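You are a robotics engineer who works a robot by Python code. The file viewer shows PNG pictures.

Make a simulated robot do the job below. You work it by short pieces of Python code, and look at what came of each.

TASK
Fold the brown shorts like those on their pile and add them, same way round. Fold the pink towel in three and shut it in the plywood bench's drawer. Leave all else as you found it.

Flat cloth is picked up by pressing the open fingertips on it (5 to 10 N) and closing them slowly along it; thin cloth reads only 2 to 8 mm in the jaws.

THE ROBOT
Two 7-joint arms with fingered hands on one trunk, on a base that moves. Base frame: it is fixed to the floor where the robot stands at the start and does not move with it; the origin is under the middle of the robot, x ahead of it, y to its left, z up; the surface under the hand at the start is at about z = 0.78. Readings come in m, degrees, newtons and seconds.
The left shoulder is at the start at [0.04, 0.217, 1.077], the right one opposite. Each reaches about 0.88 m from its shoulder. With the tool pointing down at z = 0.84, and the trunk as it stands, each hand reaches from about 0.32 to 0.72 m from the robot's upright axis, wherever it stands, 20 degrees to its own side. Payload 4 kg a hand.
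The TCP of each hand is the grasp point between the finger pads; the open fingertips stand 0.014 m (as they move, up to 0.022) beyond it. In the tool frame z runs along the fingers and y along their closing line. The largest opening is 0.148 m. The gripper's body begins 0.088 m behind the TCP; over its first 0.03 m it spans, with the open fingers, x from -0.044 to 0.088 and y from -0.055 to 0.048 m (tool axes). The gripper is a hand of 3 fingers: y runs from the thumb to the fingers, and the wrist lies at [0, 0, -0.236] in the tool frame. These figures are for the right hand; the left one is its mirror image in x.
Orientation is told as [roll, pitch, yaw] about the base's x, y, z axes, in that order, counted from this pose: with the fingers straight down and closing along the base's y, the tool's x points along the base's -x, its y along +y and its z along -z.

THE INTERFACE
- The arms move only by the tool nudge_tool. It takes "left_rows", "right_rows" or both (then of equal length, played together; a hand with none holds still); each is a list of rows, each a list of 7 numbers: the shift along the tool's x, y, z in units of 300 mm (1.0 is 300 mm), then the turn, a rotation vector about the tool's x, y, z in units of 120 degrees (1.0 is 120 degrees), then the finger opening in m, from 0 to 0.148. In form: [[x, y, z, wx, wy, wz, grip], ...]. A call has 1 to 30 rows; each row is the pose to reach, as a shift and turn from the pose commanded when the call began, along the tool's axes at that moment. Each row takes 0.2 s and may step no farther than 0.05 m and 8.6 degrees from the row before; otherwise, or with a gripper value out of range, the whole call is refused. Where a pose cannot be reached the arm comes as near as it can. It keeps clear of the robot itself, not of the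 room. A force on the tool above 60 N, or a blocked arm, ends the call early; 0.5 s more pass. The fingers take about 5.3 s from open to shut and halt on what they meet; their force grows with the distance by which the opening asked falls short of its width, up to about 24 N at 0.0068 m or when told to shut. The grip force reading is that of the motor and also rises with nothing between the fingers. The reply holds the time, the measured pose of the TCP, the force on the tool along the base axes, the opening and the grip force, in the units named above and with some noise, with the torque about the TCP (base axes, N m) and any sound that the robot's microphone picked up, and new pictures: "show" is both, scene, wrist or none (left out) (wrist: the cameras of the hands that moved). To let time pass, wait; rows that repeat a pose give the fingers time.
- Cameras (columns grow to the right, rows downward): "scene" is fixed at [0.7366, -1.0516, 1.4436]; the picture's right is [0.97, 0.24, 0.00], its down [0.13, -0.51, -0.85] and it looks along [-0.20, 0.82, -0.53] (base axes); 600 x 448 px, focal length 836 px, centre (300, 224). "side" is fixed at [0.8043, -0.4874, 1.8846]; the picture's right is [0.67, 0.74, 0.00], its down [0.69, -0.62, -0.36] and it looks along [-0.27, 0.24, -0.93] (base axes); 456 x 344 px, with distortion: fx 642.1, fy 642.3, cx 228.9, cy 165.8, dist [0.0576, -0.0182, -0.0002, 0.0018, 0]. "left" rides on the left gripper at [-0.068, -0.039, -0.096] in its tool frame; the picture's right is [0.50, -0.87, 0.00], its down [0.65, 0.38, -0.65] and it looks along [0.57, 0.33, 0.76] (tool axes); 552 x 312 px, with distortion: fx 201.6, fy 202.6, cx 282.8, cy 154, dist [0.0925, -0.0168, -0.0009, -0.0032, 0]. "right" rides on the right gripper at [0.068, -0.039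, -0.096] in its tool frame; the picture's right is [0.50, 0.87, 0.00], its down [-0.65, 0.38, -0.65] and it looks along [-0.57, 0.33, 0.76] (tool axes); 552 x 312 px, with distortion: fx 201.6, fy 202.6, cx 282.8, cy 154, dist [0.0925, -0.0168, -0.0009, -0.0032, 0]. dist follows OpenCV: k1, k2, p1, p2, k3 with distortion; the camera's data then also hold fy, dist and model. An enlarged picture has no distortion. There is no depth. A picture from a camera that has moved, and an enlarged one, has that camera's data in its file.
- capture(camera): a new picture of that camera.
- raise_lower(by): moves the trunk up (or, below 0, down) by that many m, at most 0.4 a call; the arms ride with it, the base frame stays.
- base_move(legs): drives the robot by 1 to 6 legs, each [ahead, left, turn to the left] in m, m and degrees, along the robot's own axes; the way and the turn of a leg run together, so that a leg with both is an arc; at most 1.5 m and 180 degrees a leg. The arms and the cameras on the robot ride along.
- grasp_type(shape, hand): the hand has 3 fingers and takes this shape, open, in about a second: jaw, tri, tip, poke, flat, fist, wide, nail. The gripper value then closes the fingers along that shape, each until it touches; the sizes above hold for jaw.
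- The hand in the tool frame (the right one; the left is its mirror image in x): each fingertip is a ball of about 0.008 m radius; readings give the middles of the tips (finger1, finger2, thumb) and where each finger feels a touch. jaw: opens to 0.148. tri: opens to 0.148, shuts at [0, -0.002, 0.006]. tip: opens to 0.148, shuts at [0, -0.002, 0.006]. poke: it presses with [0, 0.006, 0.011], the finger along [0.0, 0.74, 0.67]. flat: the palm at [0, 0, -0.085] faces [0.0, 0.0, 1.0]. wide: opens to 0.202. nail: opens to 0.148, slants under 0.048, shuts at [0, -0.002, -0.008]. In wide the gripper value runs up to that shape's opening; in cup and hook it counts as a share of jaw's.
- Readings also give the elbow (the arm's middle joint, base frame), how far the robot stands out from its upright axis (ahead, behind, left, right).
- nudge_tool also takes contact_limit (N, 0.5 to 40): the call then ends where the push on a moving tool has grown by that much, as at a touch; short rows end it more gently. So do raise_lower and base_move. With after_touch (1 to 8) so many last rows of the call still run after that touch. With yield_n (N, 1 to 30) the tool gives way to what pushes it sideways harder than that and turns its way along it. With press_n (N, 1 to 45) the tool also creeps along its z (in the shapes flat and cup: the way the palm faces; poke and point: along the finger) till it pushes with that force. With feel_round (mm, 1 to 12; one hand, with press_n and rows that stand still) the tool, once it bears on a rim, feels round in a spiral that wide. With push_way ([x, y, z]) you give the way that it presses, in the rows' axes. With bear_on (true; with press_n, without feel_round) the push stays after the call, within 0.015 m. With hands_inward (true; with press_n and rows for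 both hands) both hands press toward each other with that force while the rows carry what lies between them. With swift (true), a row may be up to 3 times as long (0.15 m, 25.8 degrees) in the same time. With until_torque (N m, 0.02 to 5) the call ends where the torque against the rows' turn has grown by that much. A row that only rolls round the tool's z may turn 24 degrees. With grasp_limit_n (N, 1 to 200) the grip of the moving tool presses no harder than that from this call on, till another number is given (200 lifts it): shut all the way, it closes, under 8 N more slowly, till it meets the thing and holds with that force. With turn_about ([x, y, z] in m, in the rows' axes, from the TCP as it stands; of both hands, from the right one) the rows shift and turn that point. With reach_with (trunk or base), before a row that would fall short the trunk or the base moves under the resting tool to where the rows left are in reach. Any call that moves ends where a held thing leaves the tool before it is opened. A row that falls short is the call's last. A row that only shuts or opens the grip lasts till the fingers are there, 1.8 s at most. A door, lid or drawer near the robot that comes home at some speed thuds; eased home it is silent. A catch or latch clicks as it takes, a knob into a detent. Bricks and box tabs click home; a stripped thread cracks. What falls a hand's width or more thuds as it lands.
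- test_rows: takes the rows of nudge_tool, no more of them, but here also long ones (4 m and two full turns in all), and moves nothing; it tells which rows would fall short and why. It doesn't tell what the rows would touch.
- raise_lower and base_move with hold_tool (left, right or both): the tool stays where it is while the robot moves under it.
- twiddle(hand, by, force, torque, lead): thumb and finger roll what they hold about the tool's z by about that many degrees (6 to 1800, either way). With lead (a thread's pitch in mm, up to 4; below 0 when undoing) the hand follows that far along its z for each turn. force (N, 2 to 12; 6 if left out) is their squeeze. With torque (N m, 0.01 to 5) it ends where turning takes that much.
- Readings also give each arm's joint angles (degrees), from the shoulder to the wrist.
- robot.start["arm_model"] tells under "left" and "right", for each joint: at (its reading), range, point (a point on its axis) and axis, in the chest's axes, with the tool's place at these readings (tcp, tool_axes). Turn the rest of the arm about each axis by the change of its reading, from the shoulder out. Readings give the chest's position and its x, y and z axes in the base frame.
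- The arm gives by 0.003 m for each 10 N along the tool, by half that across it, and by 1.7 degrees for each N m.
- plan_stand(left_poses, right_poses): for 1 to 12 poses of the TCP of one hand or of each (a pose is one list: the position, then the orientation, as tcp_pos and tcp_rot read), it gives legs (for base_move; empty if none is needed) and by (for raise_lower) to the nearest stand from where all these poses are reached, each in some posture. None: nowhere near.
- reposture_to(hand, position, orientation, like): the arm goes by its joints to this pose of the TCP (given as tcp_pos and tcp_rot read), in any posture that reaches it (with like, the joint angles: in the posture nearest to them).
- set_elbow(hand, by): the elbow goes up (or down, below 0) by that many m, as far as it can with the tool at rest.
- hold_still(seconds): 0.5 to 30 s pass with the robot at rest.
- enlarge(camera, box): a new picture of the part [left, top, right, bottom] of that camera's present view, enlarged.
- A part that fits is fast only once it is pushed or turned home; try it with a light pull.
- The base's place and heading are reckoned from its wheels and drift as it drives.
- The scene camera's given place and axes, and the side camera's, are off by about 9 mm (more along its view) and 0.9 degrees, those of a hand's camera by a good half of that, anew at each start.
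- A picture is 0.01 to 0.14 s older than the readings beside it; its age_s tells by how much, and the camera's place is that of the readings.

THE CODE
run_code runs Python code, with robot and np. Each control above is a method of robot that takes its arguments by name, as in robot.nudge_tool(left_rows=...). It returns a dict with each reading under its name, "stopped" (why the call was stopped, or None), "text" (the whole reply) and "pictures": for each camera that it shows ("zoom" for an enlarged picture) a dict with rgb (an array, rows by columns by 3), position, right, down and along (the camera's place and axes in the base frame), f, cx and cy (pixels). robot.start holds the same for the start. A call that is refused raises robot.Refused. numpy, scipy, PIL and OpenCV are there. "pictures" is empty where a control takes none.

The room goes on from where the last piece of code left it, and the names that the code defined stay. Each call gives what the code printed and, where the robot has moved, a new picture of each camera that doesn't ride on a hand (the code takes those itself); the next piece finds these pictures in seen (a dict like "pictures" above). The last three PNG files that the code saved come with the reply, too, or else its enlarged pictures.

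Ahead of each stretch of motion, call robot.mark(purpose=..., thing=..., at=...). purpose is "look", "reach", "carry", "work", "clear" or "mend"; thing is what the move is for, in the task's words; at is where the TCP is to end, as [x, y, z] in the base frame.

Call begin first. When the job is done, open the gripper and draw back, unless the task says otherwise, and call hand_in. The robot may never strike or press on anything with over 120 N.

Request:
begin()

```text
The code runs in /workdir/runs/start0.
t: 0.0
left_tcp_pos: [0.5077, 0.0243, 0.9736]
left_tcp_rot: [0.2, 0.1, 0.1]
left_contact_force: [0.0, 0.0, 0.0]
left_moment: [0.0, 0.0, 0.0]
left_finger_gap: 0.1478
left_grip_force: 0.2
left_shape: jaw
left_fingertips: [[-0.0707, 0.0402, 0.0065], [0.0704, 0.0411, 0.006], [0.0002, -0.0817, 0.0058]]
left_joint angles: [109.5, 14.1, -95.0, 84.7, -107.8, 111.8, -56.3]
left_elbow: [0.382, 0.276, 1.195]
right_tcp_pos: [0.3476, -0.29, 1.0033]
right_tcp_rot: [0.1, 0.1, 0.0]
right_contact_force: [0.0, 0.0, 0.0]
right_moment: [0.0, 0.0, 0.0]
right_finger_gap: 0.1478
right_grip_force: 0.1
right_shape: jaw
right_fingertips: [[0.0711, 0.0411, 0.0058], [-0.0709, 0.0419, 0.006], [-0.0003, -0.0826, 0.0056]]
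right_joint angles: [105.8, 61.4, -73.8, 126.5, -118.8, 139.8, 106.6]
right_elbow: [0.23, -0.523, 1.14]
trunk travel left (down, up): [-0.247, 0.259]
robot x, y, heading: [0.0005, -0.0009, 0.0]
stands out: [0.6, 0.28, 0.34, 0.6]
chest position: [0.0046, -0.0015, 1.0761]
chest axes: [[1.0, 0.0, -0.0043], [0.0, 1.0, 0.0014], [0.0043, -0.0014, 1.0]]
at 0 s; pictures: scene, side
```

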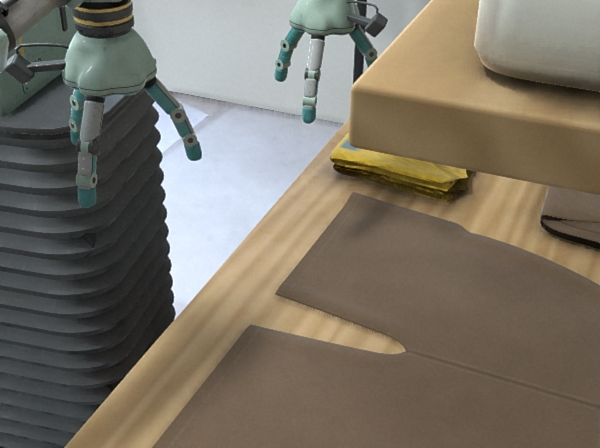

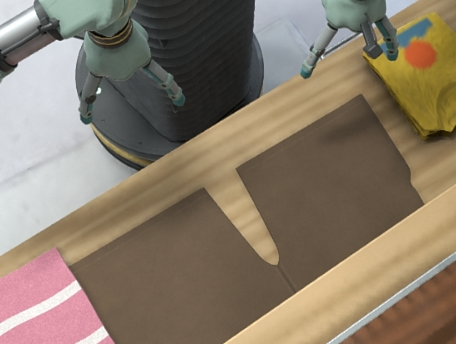

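```python
import numpy as np, cv2
from PIL import Image
print(robot.start.keys())
print(robot.start['arm_model'])
for c in ['left','right']:
    r=robot.capture(camera=c)
    p=r['pictures'][c]
    print({k:v for k,v in p.items() if k!='rgb'})
    Image.fromarray(p['rgb']).resize((1104,624),Image.LANCZOS).save(f'{c}0.png')
print(r['text'])
```

```text
dict_keys(['stopped', 'text', 't', 'left_tcp_pos', 'left_tcp_rot', 'left_contact_force', 'left_moment', 'left_finger_gap', 'left_grip_force', 'left_shape', 'left_fingertips', 'left_joint angles', 'left_elbow', 'right_tcp_pos', 'right_tcp_rot', 'right_contact_force', 'right_moment', 'right_finger_gap', 'right_grip_force', 'right_shape', 'right_fingertips', 'right_joint angles', 'right_elbow', 'trunk travel left (down, up)', 'robot x, y, heading', 'stands out', 'chest position', 'chest axes', 'pictures', 'arm_model'])
{'left': {'at': [109.46, 14.08, -95.04, 84.74, -107.83, 111.83, -56.34], 'range': [[-66.0, 170.0], [-23.0, 147.0], [-147.0, 147.0], [2.0, 144.0], [-164.0, 164.0], [-164.0, 164.0], [-172.0, 172.0]], 'point': [[0.0354, 0.1479, 0.0008], [0.0354, 0.218, 0.0007], [0.1354, 0.2447, 0.0365], [0.3766, 0.278, 0.12], [0.4335, 0.2044, 0.1325], [0.4978, 0.0269, 0.1382], [0.4982, 0.0269, 0.0832]], 'axis': [[0.0, -1.0, 0.0014], [-0.3373, 0.0013, 0.9414], [-0.9131, -0.2437, -0.3268], [0.3158, 0.0839, -0.9451], [-0.3403, 0.9398, -0.0303], [0.4761, 0.7209, 0.5037], [-0.0066, -0.0006, 1.0]], 'slides': [False, False, False, False, False, False, False], 'tcp': [0.4993, 0.027, -0.0974], 'tool_axes': [[-1.0, -0.0009, -0.0066], [-0.0009, 1.0, 0.0006], [0.0066, 0.0006, -1.0]]}, 'right': {'at': [105.85, 61.39, -73.77, 126.49, -118.82, 139.78, 106.6], 'range': [[-66.0, 170.0], [-23.0, 147.0], [-147.0, 147.0], [2.0, 144.0], [-164.0, 164.0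], [-164.0, 164.0], [-172.0, 172.0]], 'point': [[0.0354, -0.1449, 0.0012], [0.0354, -0.2151, 0.0013], [0.0858, -0.3112, 0.016], [0.2254, -0.5218, 0.0653], [0.2777, -0.4555, 0.1063], [0.3372, -0.287, 0.1674], [0.3376, -0.287, 0.1124]], 'axis': [[0.0, -1.0, 0.0014], [0.2772, -0.0013, -0.9608], [0.4601, -0.8777, 0.134], [-0.502, -0.1327, 0.8547], [0.3152, 0.8921, 0.3236], [-0.2438, 0.8292, -0.5029], [0.0073, -0.0012, -1.0]], 'slides': [False, False, False, False, False, False, False], 'tcp': [0.3389, -0.2872, -0.0683], 'tool_axes': [[-1.0, -0.0002, -0.0073], [-0.0002, 1.0, -0.0012], [0.0073, -0.0012, -1.0]]}}
{'position': array([ 0.5761, -0.0145,  1.0705]), 'right': array([-0.5005, -0.8658, -0.0022]), 'down': array([-0.6542,  0.3765,  0.656 ]), 'along': array([-0.5672,  0.3297, -0.7548]), 'f': 201.6, 'cx': 282.8, 'cy': 154.0, 'fy': 202.6, 'dist': array([ 0.0925, -0.0168, -0.0009, -0.0032,  0.    ]), 'model': 'radial', 'age_s': 0.112}
{'position': array([ 0.2799, -0.3291,  1.0986]), 'right': array([-0.4988,  0.8668,  0.0016]), 'down': array([0.6563, 0.3765, 0.6539]), 'along': array([ 0.5662,  0.3273, -0.7566]), 'f': 201.6, 'cx': 282.8, 'cy': 154.0, 'fy': 202.6, 'dist': array([ 0.0925, -0.0168, -0.0009, -0.0032,  0.    ]), 'model': 'radial', 'age_s': 0.13}
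taken
at 0 s; pictures: left0.png, right0.png
```

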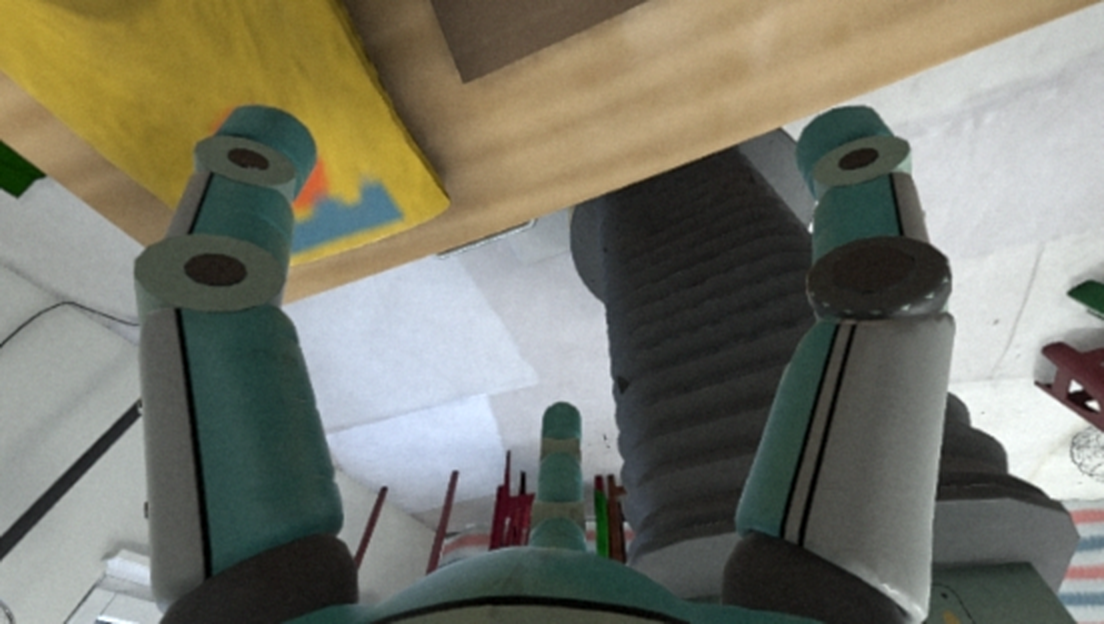

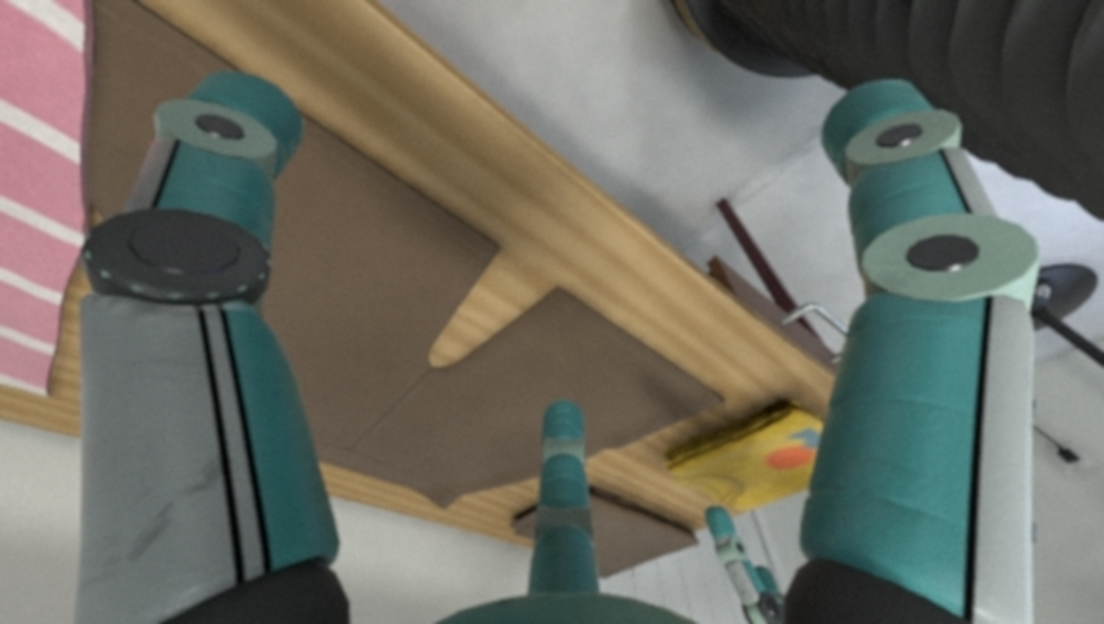

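```python
import numpy as np, cv2
from PIL import Image, ImageDraw
def proj(p,P):
    P=np.asarray(P,float); d=P-np.array(p['position'])
    x=d@np.array(p['right']); y=d@np.array(p['down']); z=d@np.array(p['along'])
    xn=x/z; yn=y/z
    if 'dist' in p and p['dist'] is not None:
        k1,k2,p1,p2,k3=p['dist']; r2=xn*xn+yn*yn
        bad=r2>3.6
        rad=1+k1*r2+k2*r2**2+k3*r2**3
        xd=xn*rad+2*p1*xn*yn+p2*(r2+2*xn*xn); yd=yn*rad+p1*(r2+2*yn*yn)+2*p2*xn*yn
        xn,yn=np.where(bad,1e3,xd),np.where(bad,1e3,yd)
    u=p['f']*xn+p['cx']; v=p.get('fy',p['f'])*yn+p['cy']
    u=np.where(z>0,u,-1e4); v=np.where(z>0,v,-1e4)
    return np.stack([u,v],-1)
def ray(p,u,v):
    xd=(u-p['cx'])/p['f']; yd=(v-p['cy'])/p.get('fy',p['f'])
    x,y=xd,yd
    if 'dist' in p and p['dist'] is not None:
        k1,k2,p1,p2,k3=p['dist']
        for i in range(60):
            r2=x*x+y*y; rad=1+k1*r2+k2*r2**2+k3*r2**3
            x=(xd-(2*p1*x*y+p2*(r2+2*x*x)))/rad; y=(yd-(p1*(r2+2*y*y)+2*p2*x*y))/rad
    d=x*np.array(p['right'])+y*np.array(p['down'])+np.array(p['along'])
    return np.array(p['position']),d/np.linalg.norm(d)
def onz(p,u,v,z=0.78):
    o,d=ray(p,u,v); return o+d*(z-o[2])/d[2]
def tri(*obs):
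    A=np.zeros((3,3));b=np.zeros(3);rs=[]
    for p,u,v in obs:
        o,d=ray(p,u,v); M=np.eye(3)-np.outer(d,d); A+=M;b+=M@o; rs.append((o,M))
    X=np.linalg.solve(A,b); return X,[np.linalg.norm(M@(X-o)) for o,M in rs]
def ortho(p,z=0.78,xr=(0.2,1.1),yr=(-0.9,0.5),s=800,grid=True):
    # up = +x, left = +y
    H=int((xr[1]-xr[0])*s);W=int((yr[1]-yr[0])*s)
    X=xr[1]-(np.arange(H)+.5)/s; Y=yr[1]-(np.arange(W)+.5)/s
    P=np.stack([np.repeat(X[:,None],W,1),np.repeat(Y[None],H,0),np.full((H,W),z)],-1)
    uv=proj(p,P).astype(np.float32)
    im=cv2.remap(np.ascontiguousarray(p['rgb']),uv[...,0],uv[...,1],cv2.INTER_CUBIC)
    if grid:
        ov=im.copy()
        for x in np.arange(np.ceil(xr[0]*10),xr[1]*10+.01)/10:
            r=int((xr[1]-x)*s); cv2.line(ov,(0,r),(W,r),(0,255,255),1); cv2.putText(im,f'{x:.1f}',(2,r-2),0,0.45,(255,0,0),1);cv2.putText(ov,f'{x:.1f}',(2,r-2),0,0.45,(255,0,0),1)
        for y in np.arange(np.ceil(yr[0]*10),yr[1]*10+.01)/10:
            c=int((yr[1]-y)*s); cv2.line(ov,(c,0),(c,H),(0,255,255),1); cv2.putText(im,f'{y:.1f}',(c+2,12),0,0.45,(255,0,0),1);cv2.putText(ov,f'{y:.1f}',(c+2,12),0,0.45,(255,0,0),1)
        im=cv2.addWeighted(im,0.75,ov,0.25,0)
    return im
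def save(im,n,k=1):
    I=Image.fromarray(im)
    if k!=1: I=I.resize((int(I.width*k),int(I.height*k)),Image.LANCZOS)
    I.save(n)
P0={c:robot.capture(camera=c)['pictures'][c] for c in ['scene','side','left','right']}
save(ortho(P0['scene']),'o1.png');save(ortho(P0['side']),'o2.png');save(ortho(P0['right']),'o3.png')
```

```text
at 0 s; pictures: o1.png, o2.png, o3.png
```

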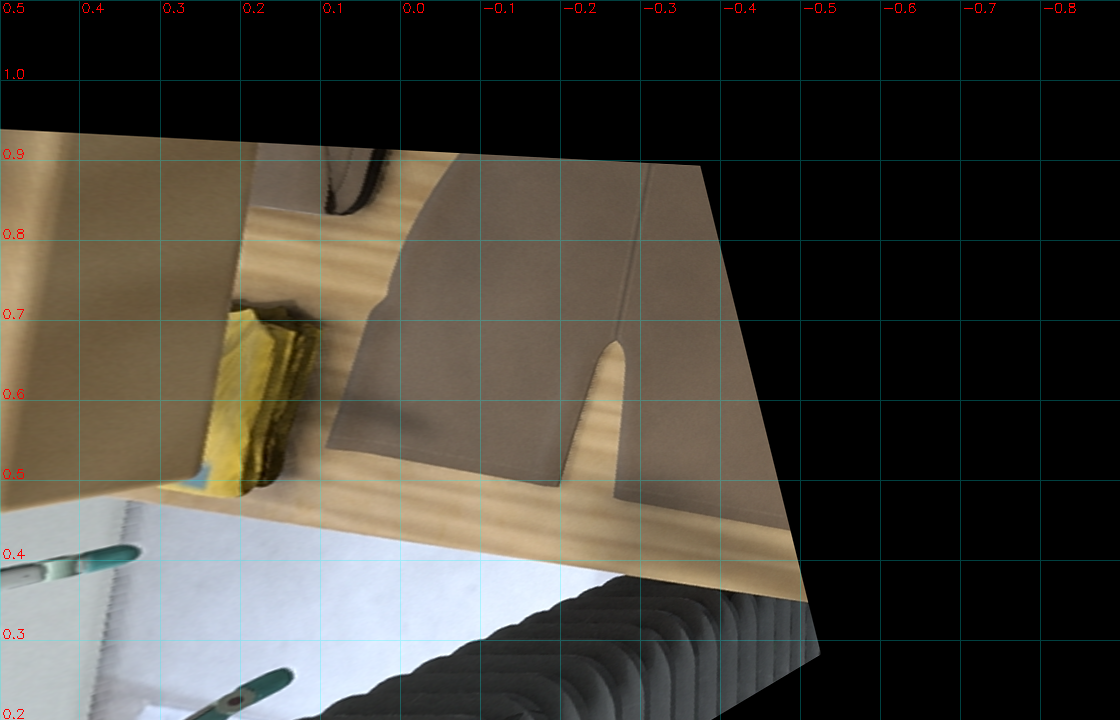

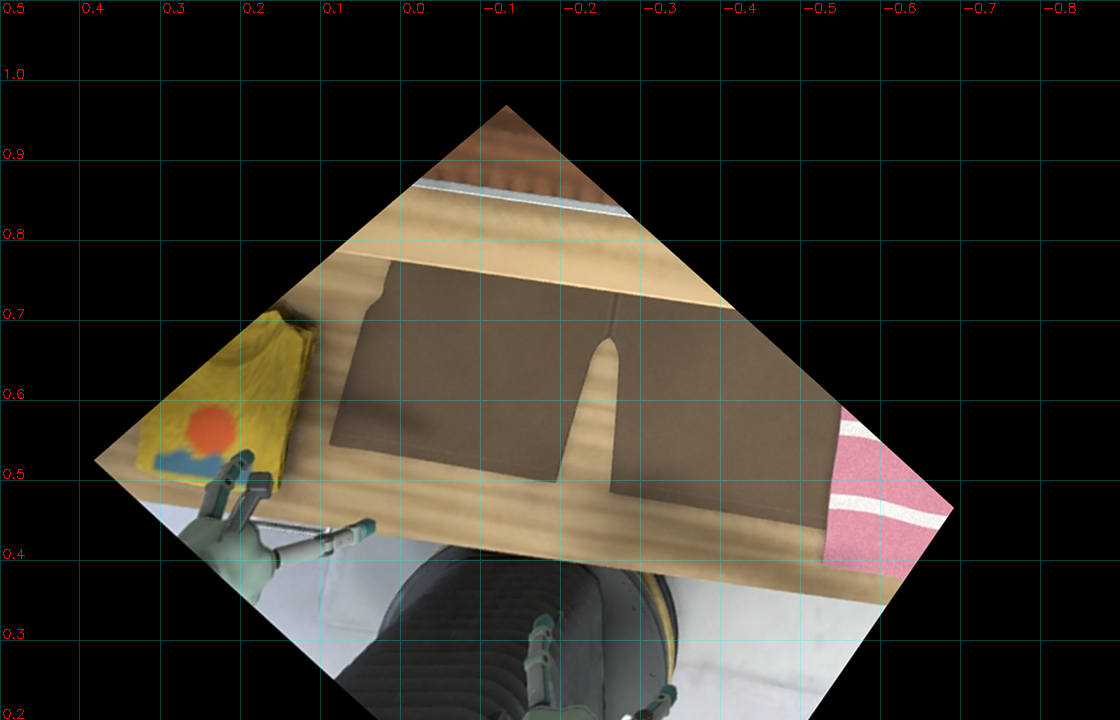

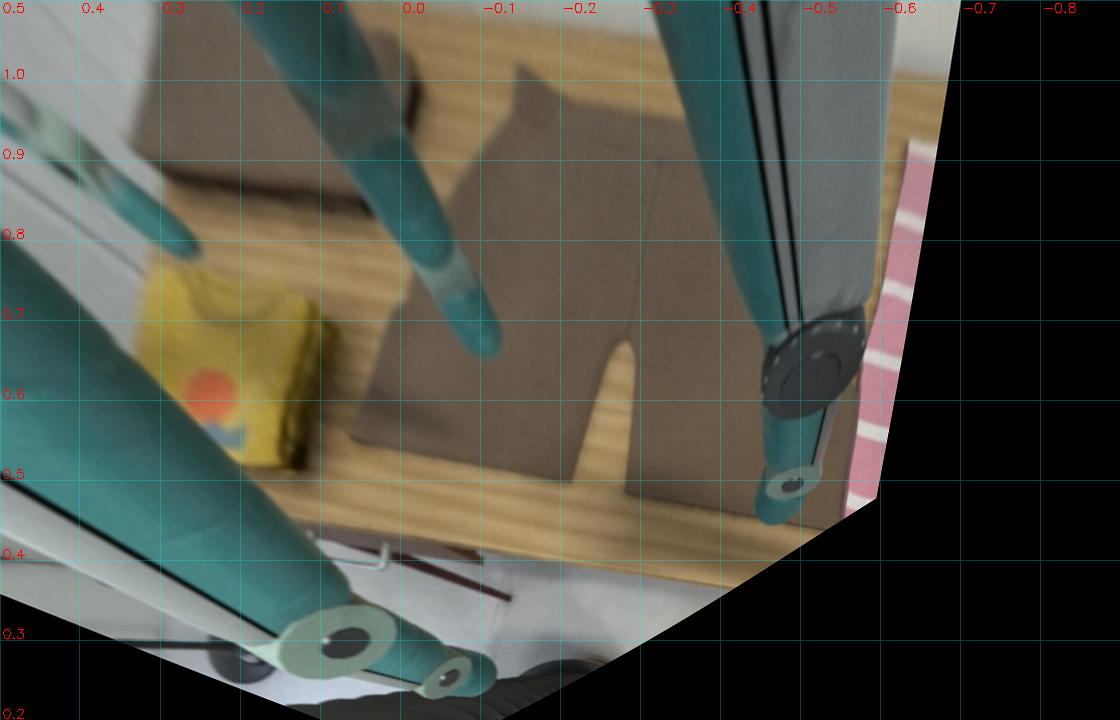

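```python
r=robot.enlarge(camera='scene',box=[480,150,600,270]); Z1=r['pictures']['zoom']; print(Z1['rgb'].shape,{k:v for k,v in Z1.items() if k!='rgb'})
save(Z1['rgb'],'z1.png',1.5)
r=robot.enlarge(camera='right',box=[150,190,410,312]); Z2=r['pictures']['zoom']; print(Z2['rgb'].shape)
save(Z2['rgb'],'z2.png',2)
save(P0['scene']['rgb'],'z3.png',2)
```

```text
(448, 600, 3) {'position': array([ 0.7366, -1.0516,  1.4436]), 'right': array([0.9707, 0.2401, 0.    ]), 'down': array([ 0.1273, -0.5148, -0.8478]), 'along': array([-0.2036,  0.823 , -0.5303]), 'f': 3121.0, 'cx': -520.0, 'cy': 276.3, 'age_s': 0.129}
(315, 552, 3)
at 0 s; pictures: z1.png, z2.png, z3.png
```

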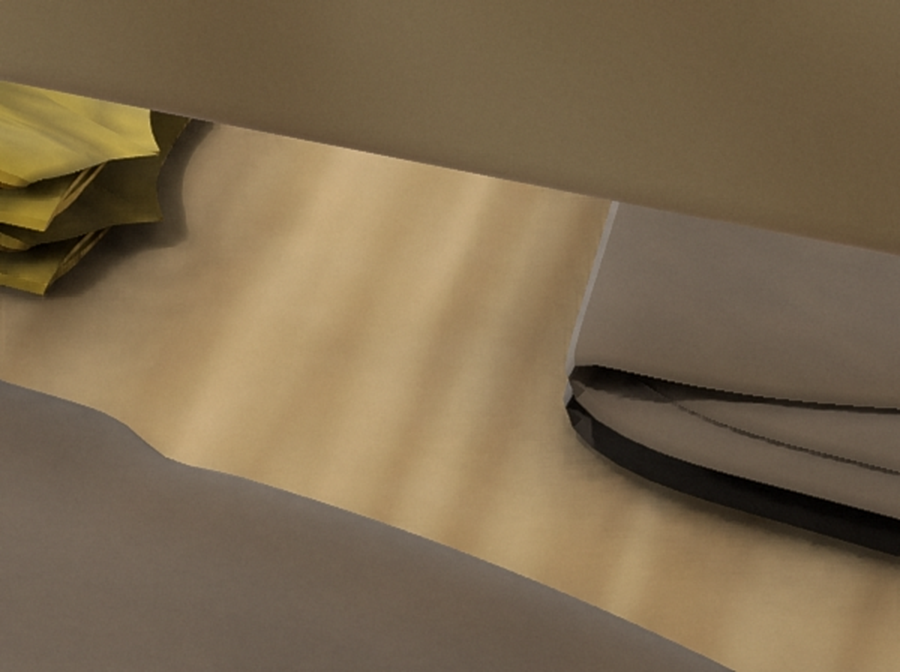

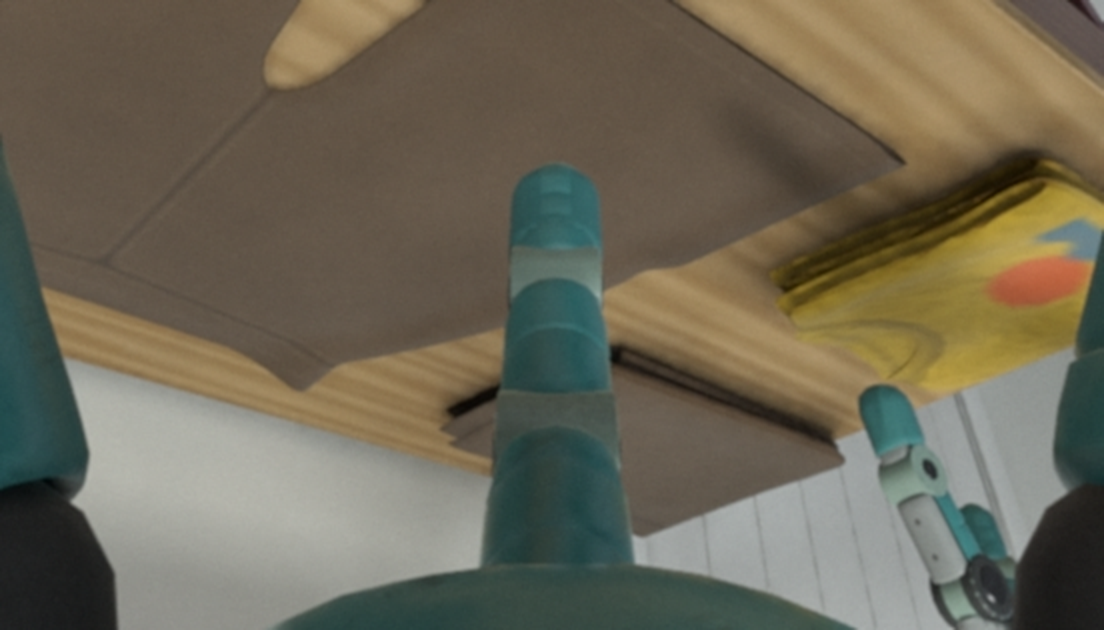

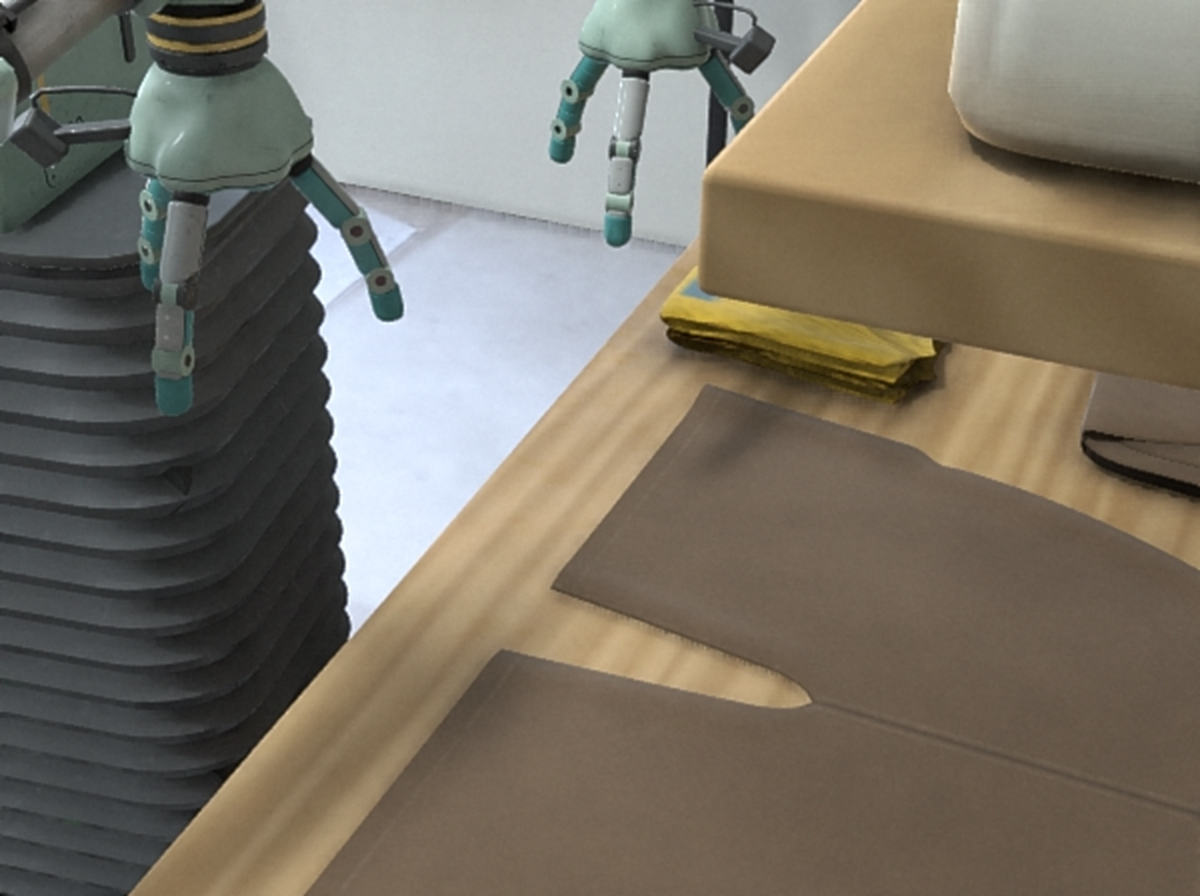

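```python
def plane(p,a,b):
    o,d1=ray(p,*a);o,d2=ray(p,*b);n=np.cross(d1,d2);n/=np.linalg.norm(n);return n,o
save(P0['side']['rgb'],'z3.png',2.5)
n,o=plane(P0['side'],(227,343),(455,181))
for uv in [(352,88),(431,0),(351,145)]:
    o2,d=ray(P0['scene'],*uv); t=(o-o2)@n/(d@n); print(o2+t*d)
r=robot.enlarge(camera='left',box=[180,60,340,160]); Z3=r['pictures']['zoom']; save(Z3['rgb'],'z1.png',2)
r=robot.enlarge(camera='right',box=[330,90,450,200]); Z4=r['pictures']['zoom']; save(Z4['rgb'],'z2.png',2)
```

```text
[ 0.70785977 -0.89001121  1.37480807]
[ 0.71676511 -0.82022246  1.37335948]
[ 0.70715329 -0.88474305  1.3588466 ]
at 0 s; pictures: z3.png, z1.png, z2.png
```

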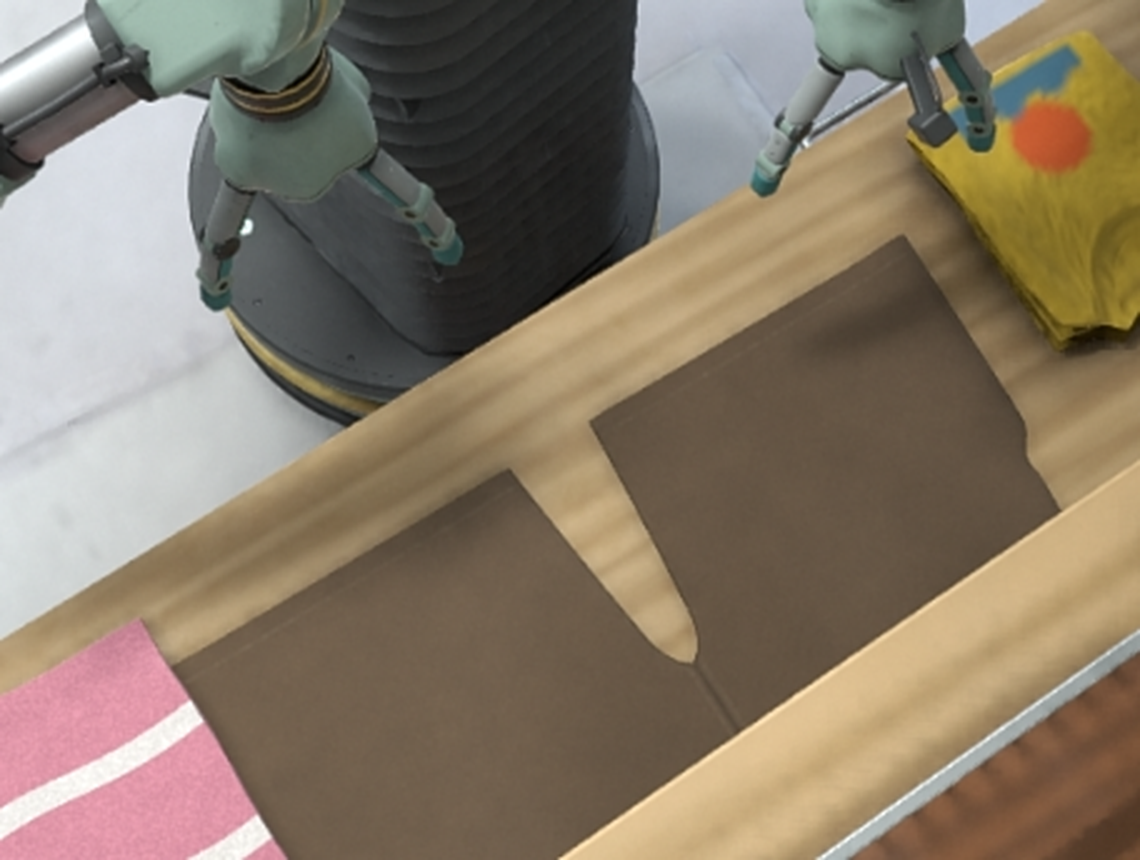

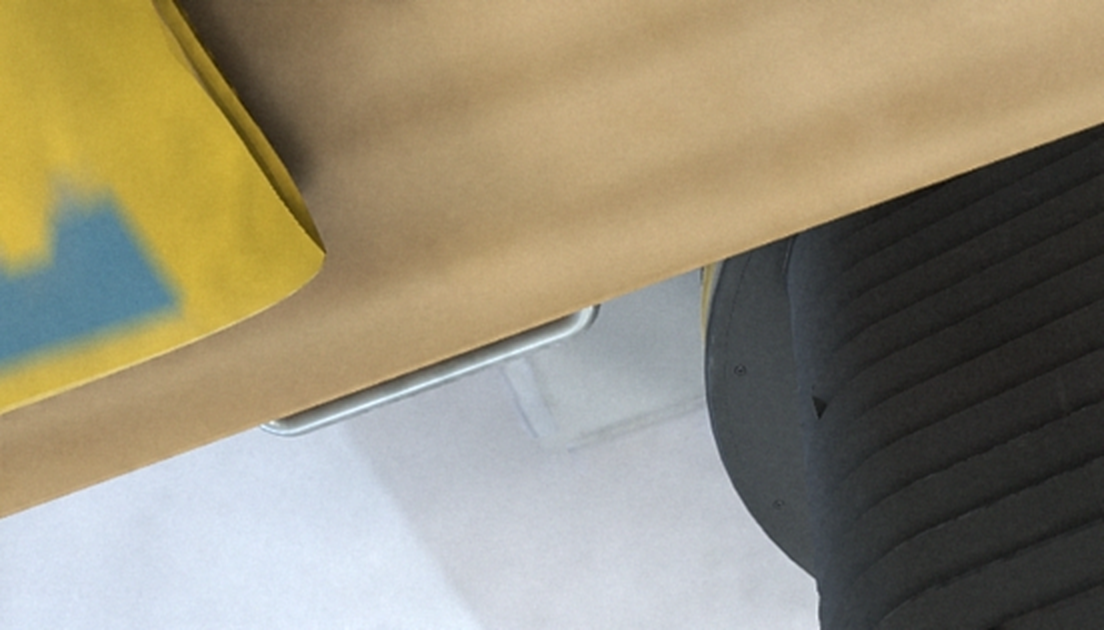

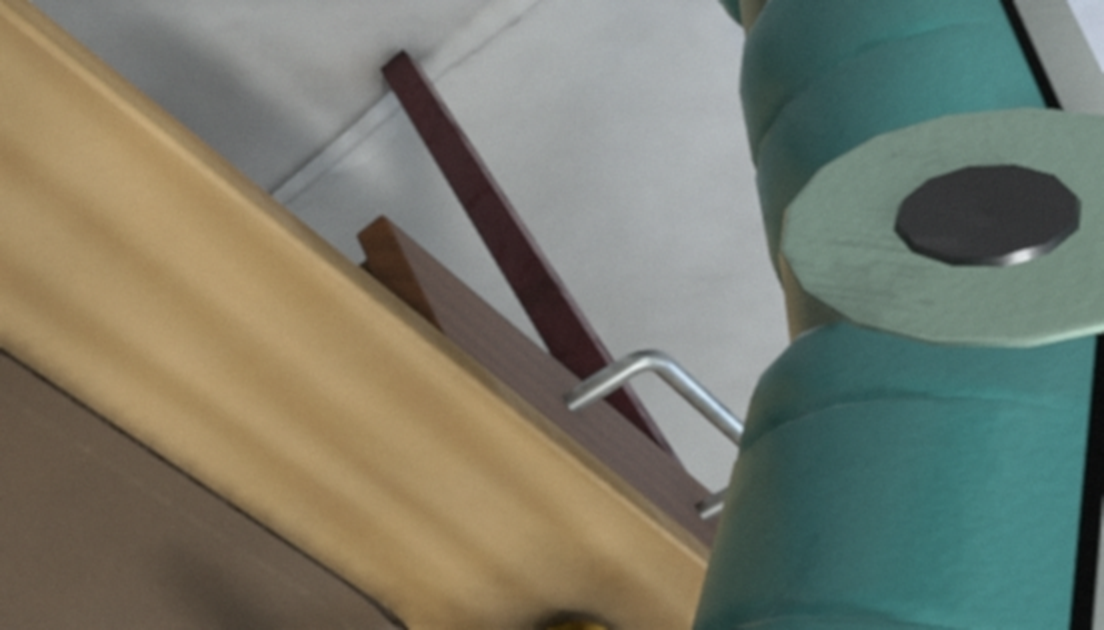

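```python
r=robot.enlarge(camera='right',box=[245,235,355,297]); Z5=r['pictures']['zoom']; save(Z5['rgb'],'z1.png',2)
r=robot.enlarge(camera='right',box=[0,0,180,230]); Z6=r['pictures']['zoom']; save(Z6['rgb'],'z2.png',2)
r=robot.enlarge(camera='scene',box=[530,180,600,255]); Z7=r['pictures']['zoom']; save(Z7['rgb'],'z3.png',2)
```

```text
at 0 s; pictures: z1.png, z2.png, z3.png
```

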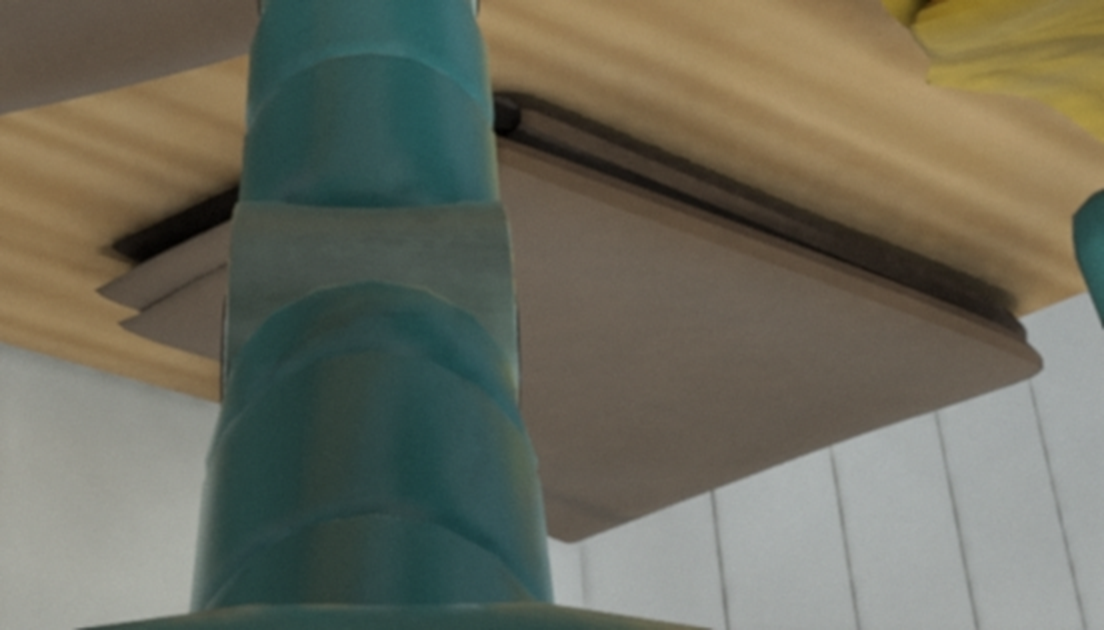

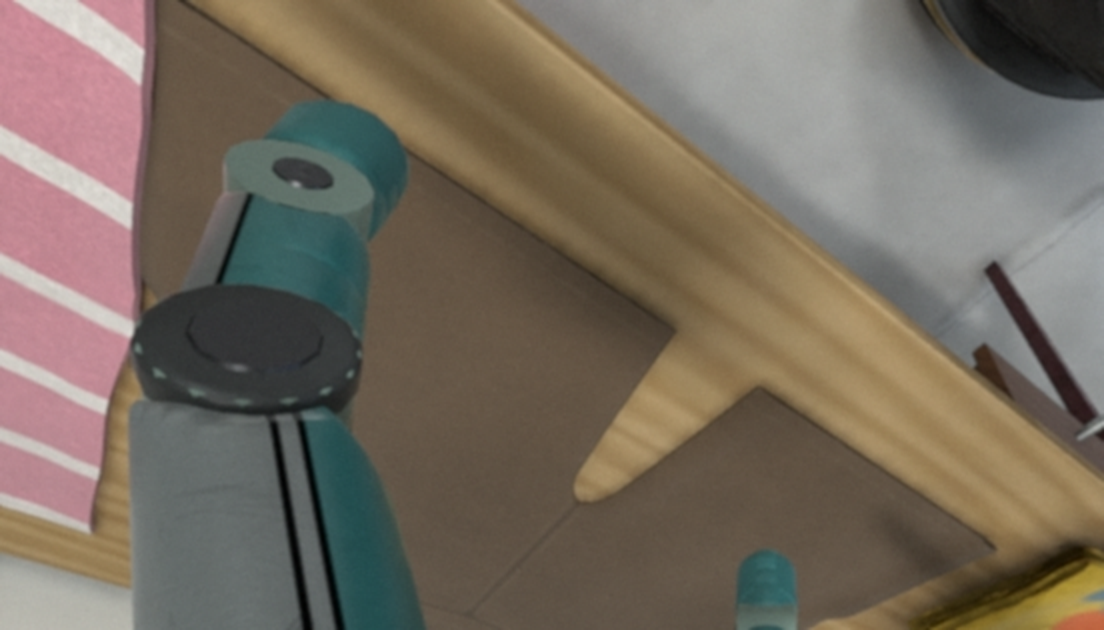

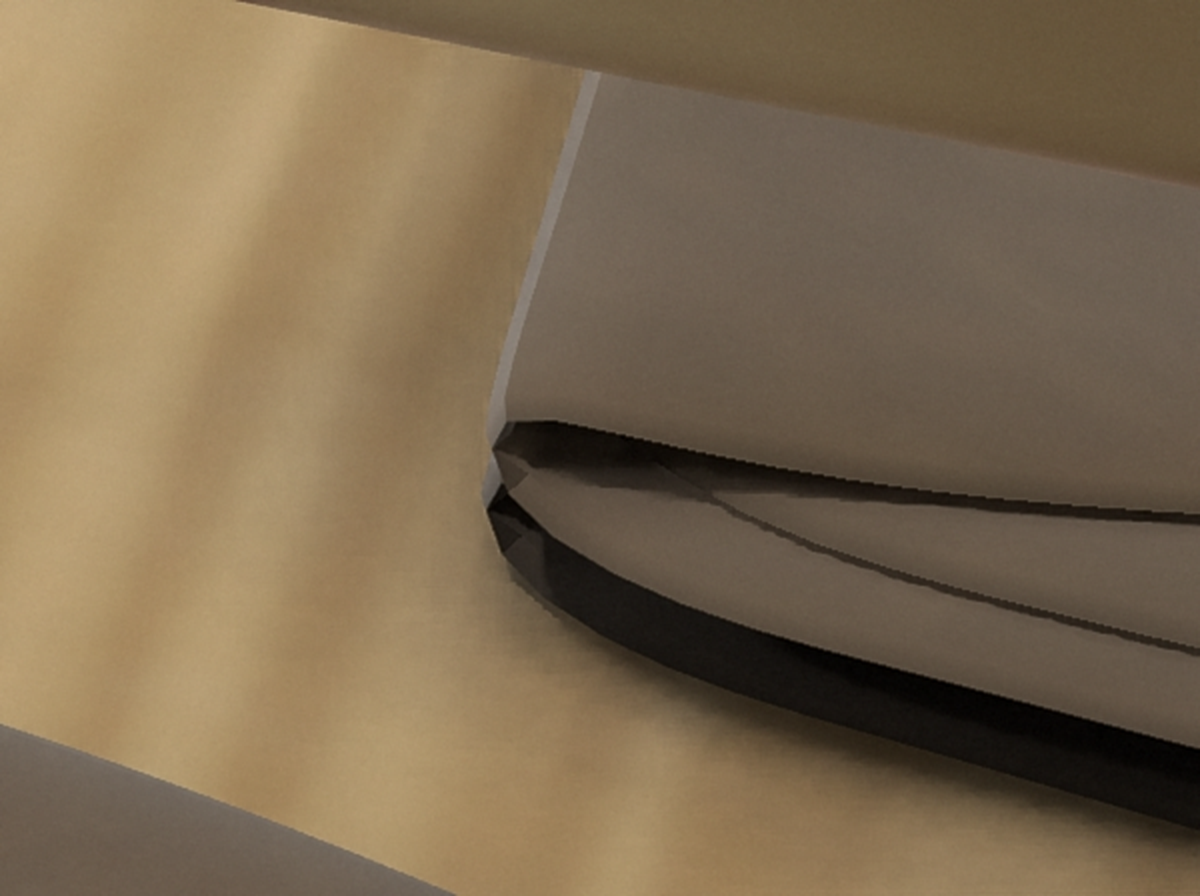

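```python
from scipy.spatial.transform import Rotation as Rot, Slerp
R0=np.diag([-1.,1,-1])
def RM(rpy): return Rot.from_euler('xyz',rpy,degrees=True).as_matrix()@R0
def RPY(R): return Rot.from_matrix(R@R0).as_euler('xyz',degrees=True)
AM=robot.start['arm_model']
def fk(h,q,pts=False):
    m=AM[h]; R=np.eye(3); t=np.zeros(3); P=[]
    for i in range(7):
        a=np.array(m['axis'][i]);a=a/np.linalg.norm(a); p=np.array(m['point'][i])
        P.append(R@p+t)
        Ri=Rot.from_rotvec(a*np.radians(q[i]-m['at'][i])).as_matrix()
        t=t+R@(p-Ri@p); R=R@Ri
    T=R@np.array(m['tcp'])+t; A=R@np.array(m['tool_axes']).T
    return (T,A,P) if pts else (T,A)
print(fk('left',AM['left']['at'],True))
# bench edge
E=[onz(P0['side'],u,v) for u,v in [(0,255),(140,171),(300,77),(420,2)]]
print(E)
E=np.array(E);pf=np.polyfit(E[:,1],E[:,0],1);print(pf,np.degrees(np.arctan(pf[0])))
E=np.array([onz(P0['scene'],u,v) for u,v in [(66,447),(176,318),(300,177),(345,127)]]);pf=np.polyfit(E[:,1],E[:,0],1);print(pf,np.degrees(np.arctan(pf[0])))
# bellows silhouette
for uv in [(160,150),(168,230),(175,305)]:
    o,d=ray(P0['scene'],*uv); t=-(o[:2]@d[:2])/(d[:2]@d[:2]); print('bellows',o+t*d,np.linalg.norm((o+t*d)[:2]))
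for uv in [(254,20),(254,70),(118,95)]:
    o,d=ray(P0['side'],*uv); t=-(o[:2]@d[:2])/(d[:2]@d[:2]); print('bellows side',o+t*d,np.linalg.norm((o+t*d)[:2]))
for poses in [dict(left_poses=[[0.93,-0.15,0.795,0,0,90]]),dict(left_poses=[[0.93,-0.15,0.795,0,0,90]],right_poses=[[0.87,-0.5,0.795,0,0,90]]),dict(left_poses=[[1.05,0.2,0.83,0,0,90]]),dict(left_poses=[[0.9,0.3,0.83,0,0,90]],right_poses=[[0.86,0.08,0.83,0,0,90]])]:
    r=robot.plan_stand(**poses); print(r['text'])
```

```text
(array([ 0.4993,  0.027 , -0.0974]), array([[-1.0e+00, -9.0e-04,  6.6e-03],
       [-9.0e-04,  1.0e+00,  6.0e-04],
       [-6.6e-03,  6.0e-04, -1.0e+00]]), [array([0.0354, 0.1479, 0.0008]), array([0.0354, 0.218 , 0.0007]), array([0.1354, 0.2447, 0.0365]), array([0.3766, 0.278 , 0.12  ]), array([0.4335, 0.2044, 0.1325]), array([0.4978, 0.0269, 0.1382]), array([0.4982, 0.0269, 0.0832])])
[array([ 0.34222462, -0.60737657,  0.78      ]), array([ 0.38372176, -0.32816032,  0.78      ]), array([0.44069295, 0.02688517, 0.78      ]), array([0.48055143, 0.3260251 , 0.78      ])]
[0.1497006  0.43360258] 8.513988107669892
[0.15859636 0.4287683 ] 9.011844447077449
bellows [0.21319979 0.09714017 0.81226809] 0.23428692744956314
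bellows [0.21329474 0.0971638  0.65503657] 0.23438313246367554
bellows [0.21249103 0.09696327 0.48943572] 0.23356864958940177
bellows side [0.17175026 0.16621496 0.53828266] 0.2390095486239228
bellows side [0.17994    0.17071167 0.29917677] 0.24803402482170975
bellows side [-0.05749909 -0.14451821  0.21509269] 0.15553667783048672
legs: [[0.225, -0.075, 0.0], [0.0, 0.0, -60.0]]
by: -0.1
legs: None
by: None
legs: [[0.9, 0.525, 0.0], [0.0, 0.0, -30.0]]
by: -0.2
legs: [[0.75, 0.6, 0.0], [0.0, 0.0, -30.0]]
by: 0.0
at 0 s; pictures: scene, side
```

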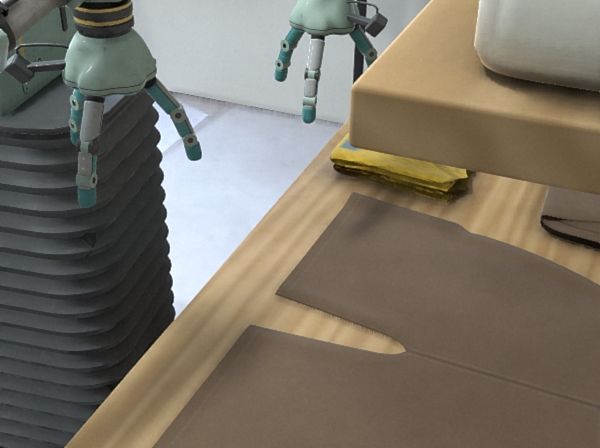

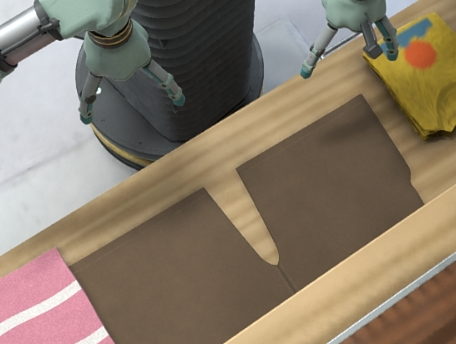

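```python
TB=np.radians(-8.7); EU=np.array([np.cos(TB),np.sin(TB),0]); EV=np.array([-np.sin(TB),np.cos(TB),0]); OB=np.array([0.432,0,0])
def B(u,v,z): return OB+u*EU+v*EV+np.array([0,0,z])
def toB(P): d=np.asarray(P)-OB; return np.array([d@EU,d@EV,d[2]])
np.set_printoptions(precision=3,suppress=True,linewidth=160)
def orthoB(p,z=0.78,ur=(-0.1,0.75),vr=(-1.0,0.5),s=800,grid=True,step=0.1):
    H=int((ur[1]-ur[0])*s);W=int((vr[1]-vr[0])*s)
    U=ur[1]-(np.arange(H)+.5)/s; V=vr[1]-(np.arange(W)+.5)/s
    P=OB+U[:,None,None]*EU+V[None,:,None]*EV+np.array([0,0,z])
    uv=proj(p,P).astype(np.float32)
    im=cv2.remap(np.ascontiguousarray(p['rgb']),uv[...,0],uv[...,1],cv2.INTER_CUBIC)
    if grid:
        ov=im.copy()
        for x in np.arange(np.ceil(ur[0]/step-1e-6),ur[1]/step+.01)*step:
            r=int(round((ur[1]-x)*s)); cv2.line(ov,(0,r),(W,r),(0,255,255),1)
            for I in (im,ov): cv2.putText(I,f'{x:.2f}',(2,r-2),0,0.45,(255,0,0),1)
        for y in np.arange(np.ceil(vr[0]/step-1e-6),vr[1]/step+.01)*step:
            c=int(round((vr[1]-y)*s)); cv2.line(ov,(c,0),(c,H),(0,255,255),1)
            for I in (im,ov): cv2.putText(I,f'{y:.2f}',(c+2,12),0,0.45,(255,0,0),1)
        im=cv2.addWeighted(im,0.8,ov,0.2,0)
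    return im
print('side', [toB(onz(P0['side'],u/2.5,v/2.5)) for u,v in [(905,235),(590,422),(510,469),(174,665),(695,661),(141,619)]])
print('scene',[toB(onz(P0['scene'],u/2,v/2)) for u,v in [(709,385),(552,588),(500,650),(811,702)]])
print('right Z2',[toB(onz(Z2,u/2,v/2)) for u,v in [(904,161),(270,90),(105,262),(333,365),(303,390),(235,347)]])
print('pile',[toB(onz(Z5,u/2,v/2,0.80)) for u,v in [(1042,368),(570,541),(97,291),(120,324),(497,140)]])
save(orthoB(Z2),'o1.png'); save(orthoB(Z5,z=0.8,ur=(0.3,0.75),vr=(0,0.5),s=1600),'o2.png'); save(orthoB(Z7,z=0.8,ur=(0.3,0.75),vr=(0,0.5),s=1600),'o3.png')
def pose(u,v,z,rpy): return list(B(u,v,z))+list(rpy)
for name,kw in dict(
  i=dict(left_poses=[pose(0.54,-0.08,0.795,[0,0,90]),pose(0.53,-0.39,0.80,[0,0,90])],right_poses=[pose(0.12,0.07,0.795,[0,0,90]),pose(0.11,-0.51,0.80,[0,0,30])]),
  ii=dict(right_poses=[pose(0.54,-0.08,0.795,[0,0,60]),pose(0.53,-0.39,0.80,[0,0,60])],left_poses=[pose(0.12,0.07,0.795,[0,0,90]),pose(0.11,-0.51,0.80,[0,0,120])]),
  i0=dict(left_poses=[pose(0.54,-0.08,0.795,[0,0,90])],right_poses=[pose(0.12,0.07,0.795,[0,0,90])]),
  ii0=dict(right_poses=[pose(0.54,-0.08,0.795,[0,0,60])],left_poses=[pose(0.12,0.07,0.795,[0,0,90])]),
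  ).items():
    r=robot.plan_stand(**kw); print(name,r['text'])
```

```text
side [array([0.1  , 0.105, 0.78 ]), array([ 0.095, -0.182,  0.78 ]), array([ 0.094, -0.251,  0.78 ]), array([ 0.087, -0.523,  0.78 ]), array([ 0.284, -0.219,  0.78 ]), array([ 0.045, -0.527,  0.78 ])]
scene [array([0.096, 0.107, 0.78 ]), array([ 0.09 , -0.187,  0.78 ]), array([ 0.086, -0.259,  0.78 ]), array([ 0.281, -0.231,  0.78 ])]
right Z2 [array([0.108, 0.078, 0.78 ]), array([ 0.283, -0.242,  0.78 ]), array([ 0.51 , -0.249,  0.78 ]), array([ 0.548, -0.056,  0.78 ]), array([ 0.602, -0.053,  0.78 ]), array([ 0.568, -0.129,  0.78 ])]
pile [array([0.393, 0.363, 0.8  ]), array([0.646, 0.354, 0.8  ]), array([0.553, 0.049, 0.8  ]), array([0.572, 0.071, 0.8  ]), array([0.38 , 0.083, 0.8  ])]
i legs: None
by: None
ii legs: None
by: None
i0 legs: None
by: None
ii0 legs: [[0.225, -0.225, 0.0], [0.0, 0.0, 60.0]]
by: -0.1
at 0 s; pictures: scene, side, o1.png, o2.png, o3.png
```

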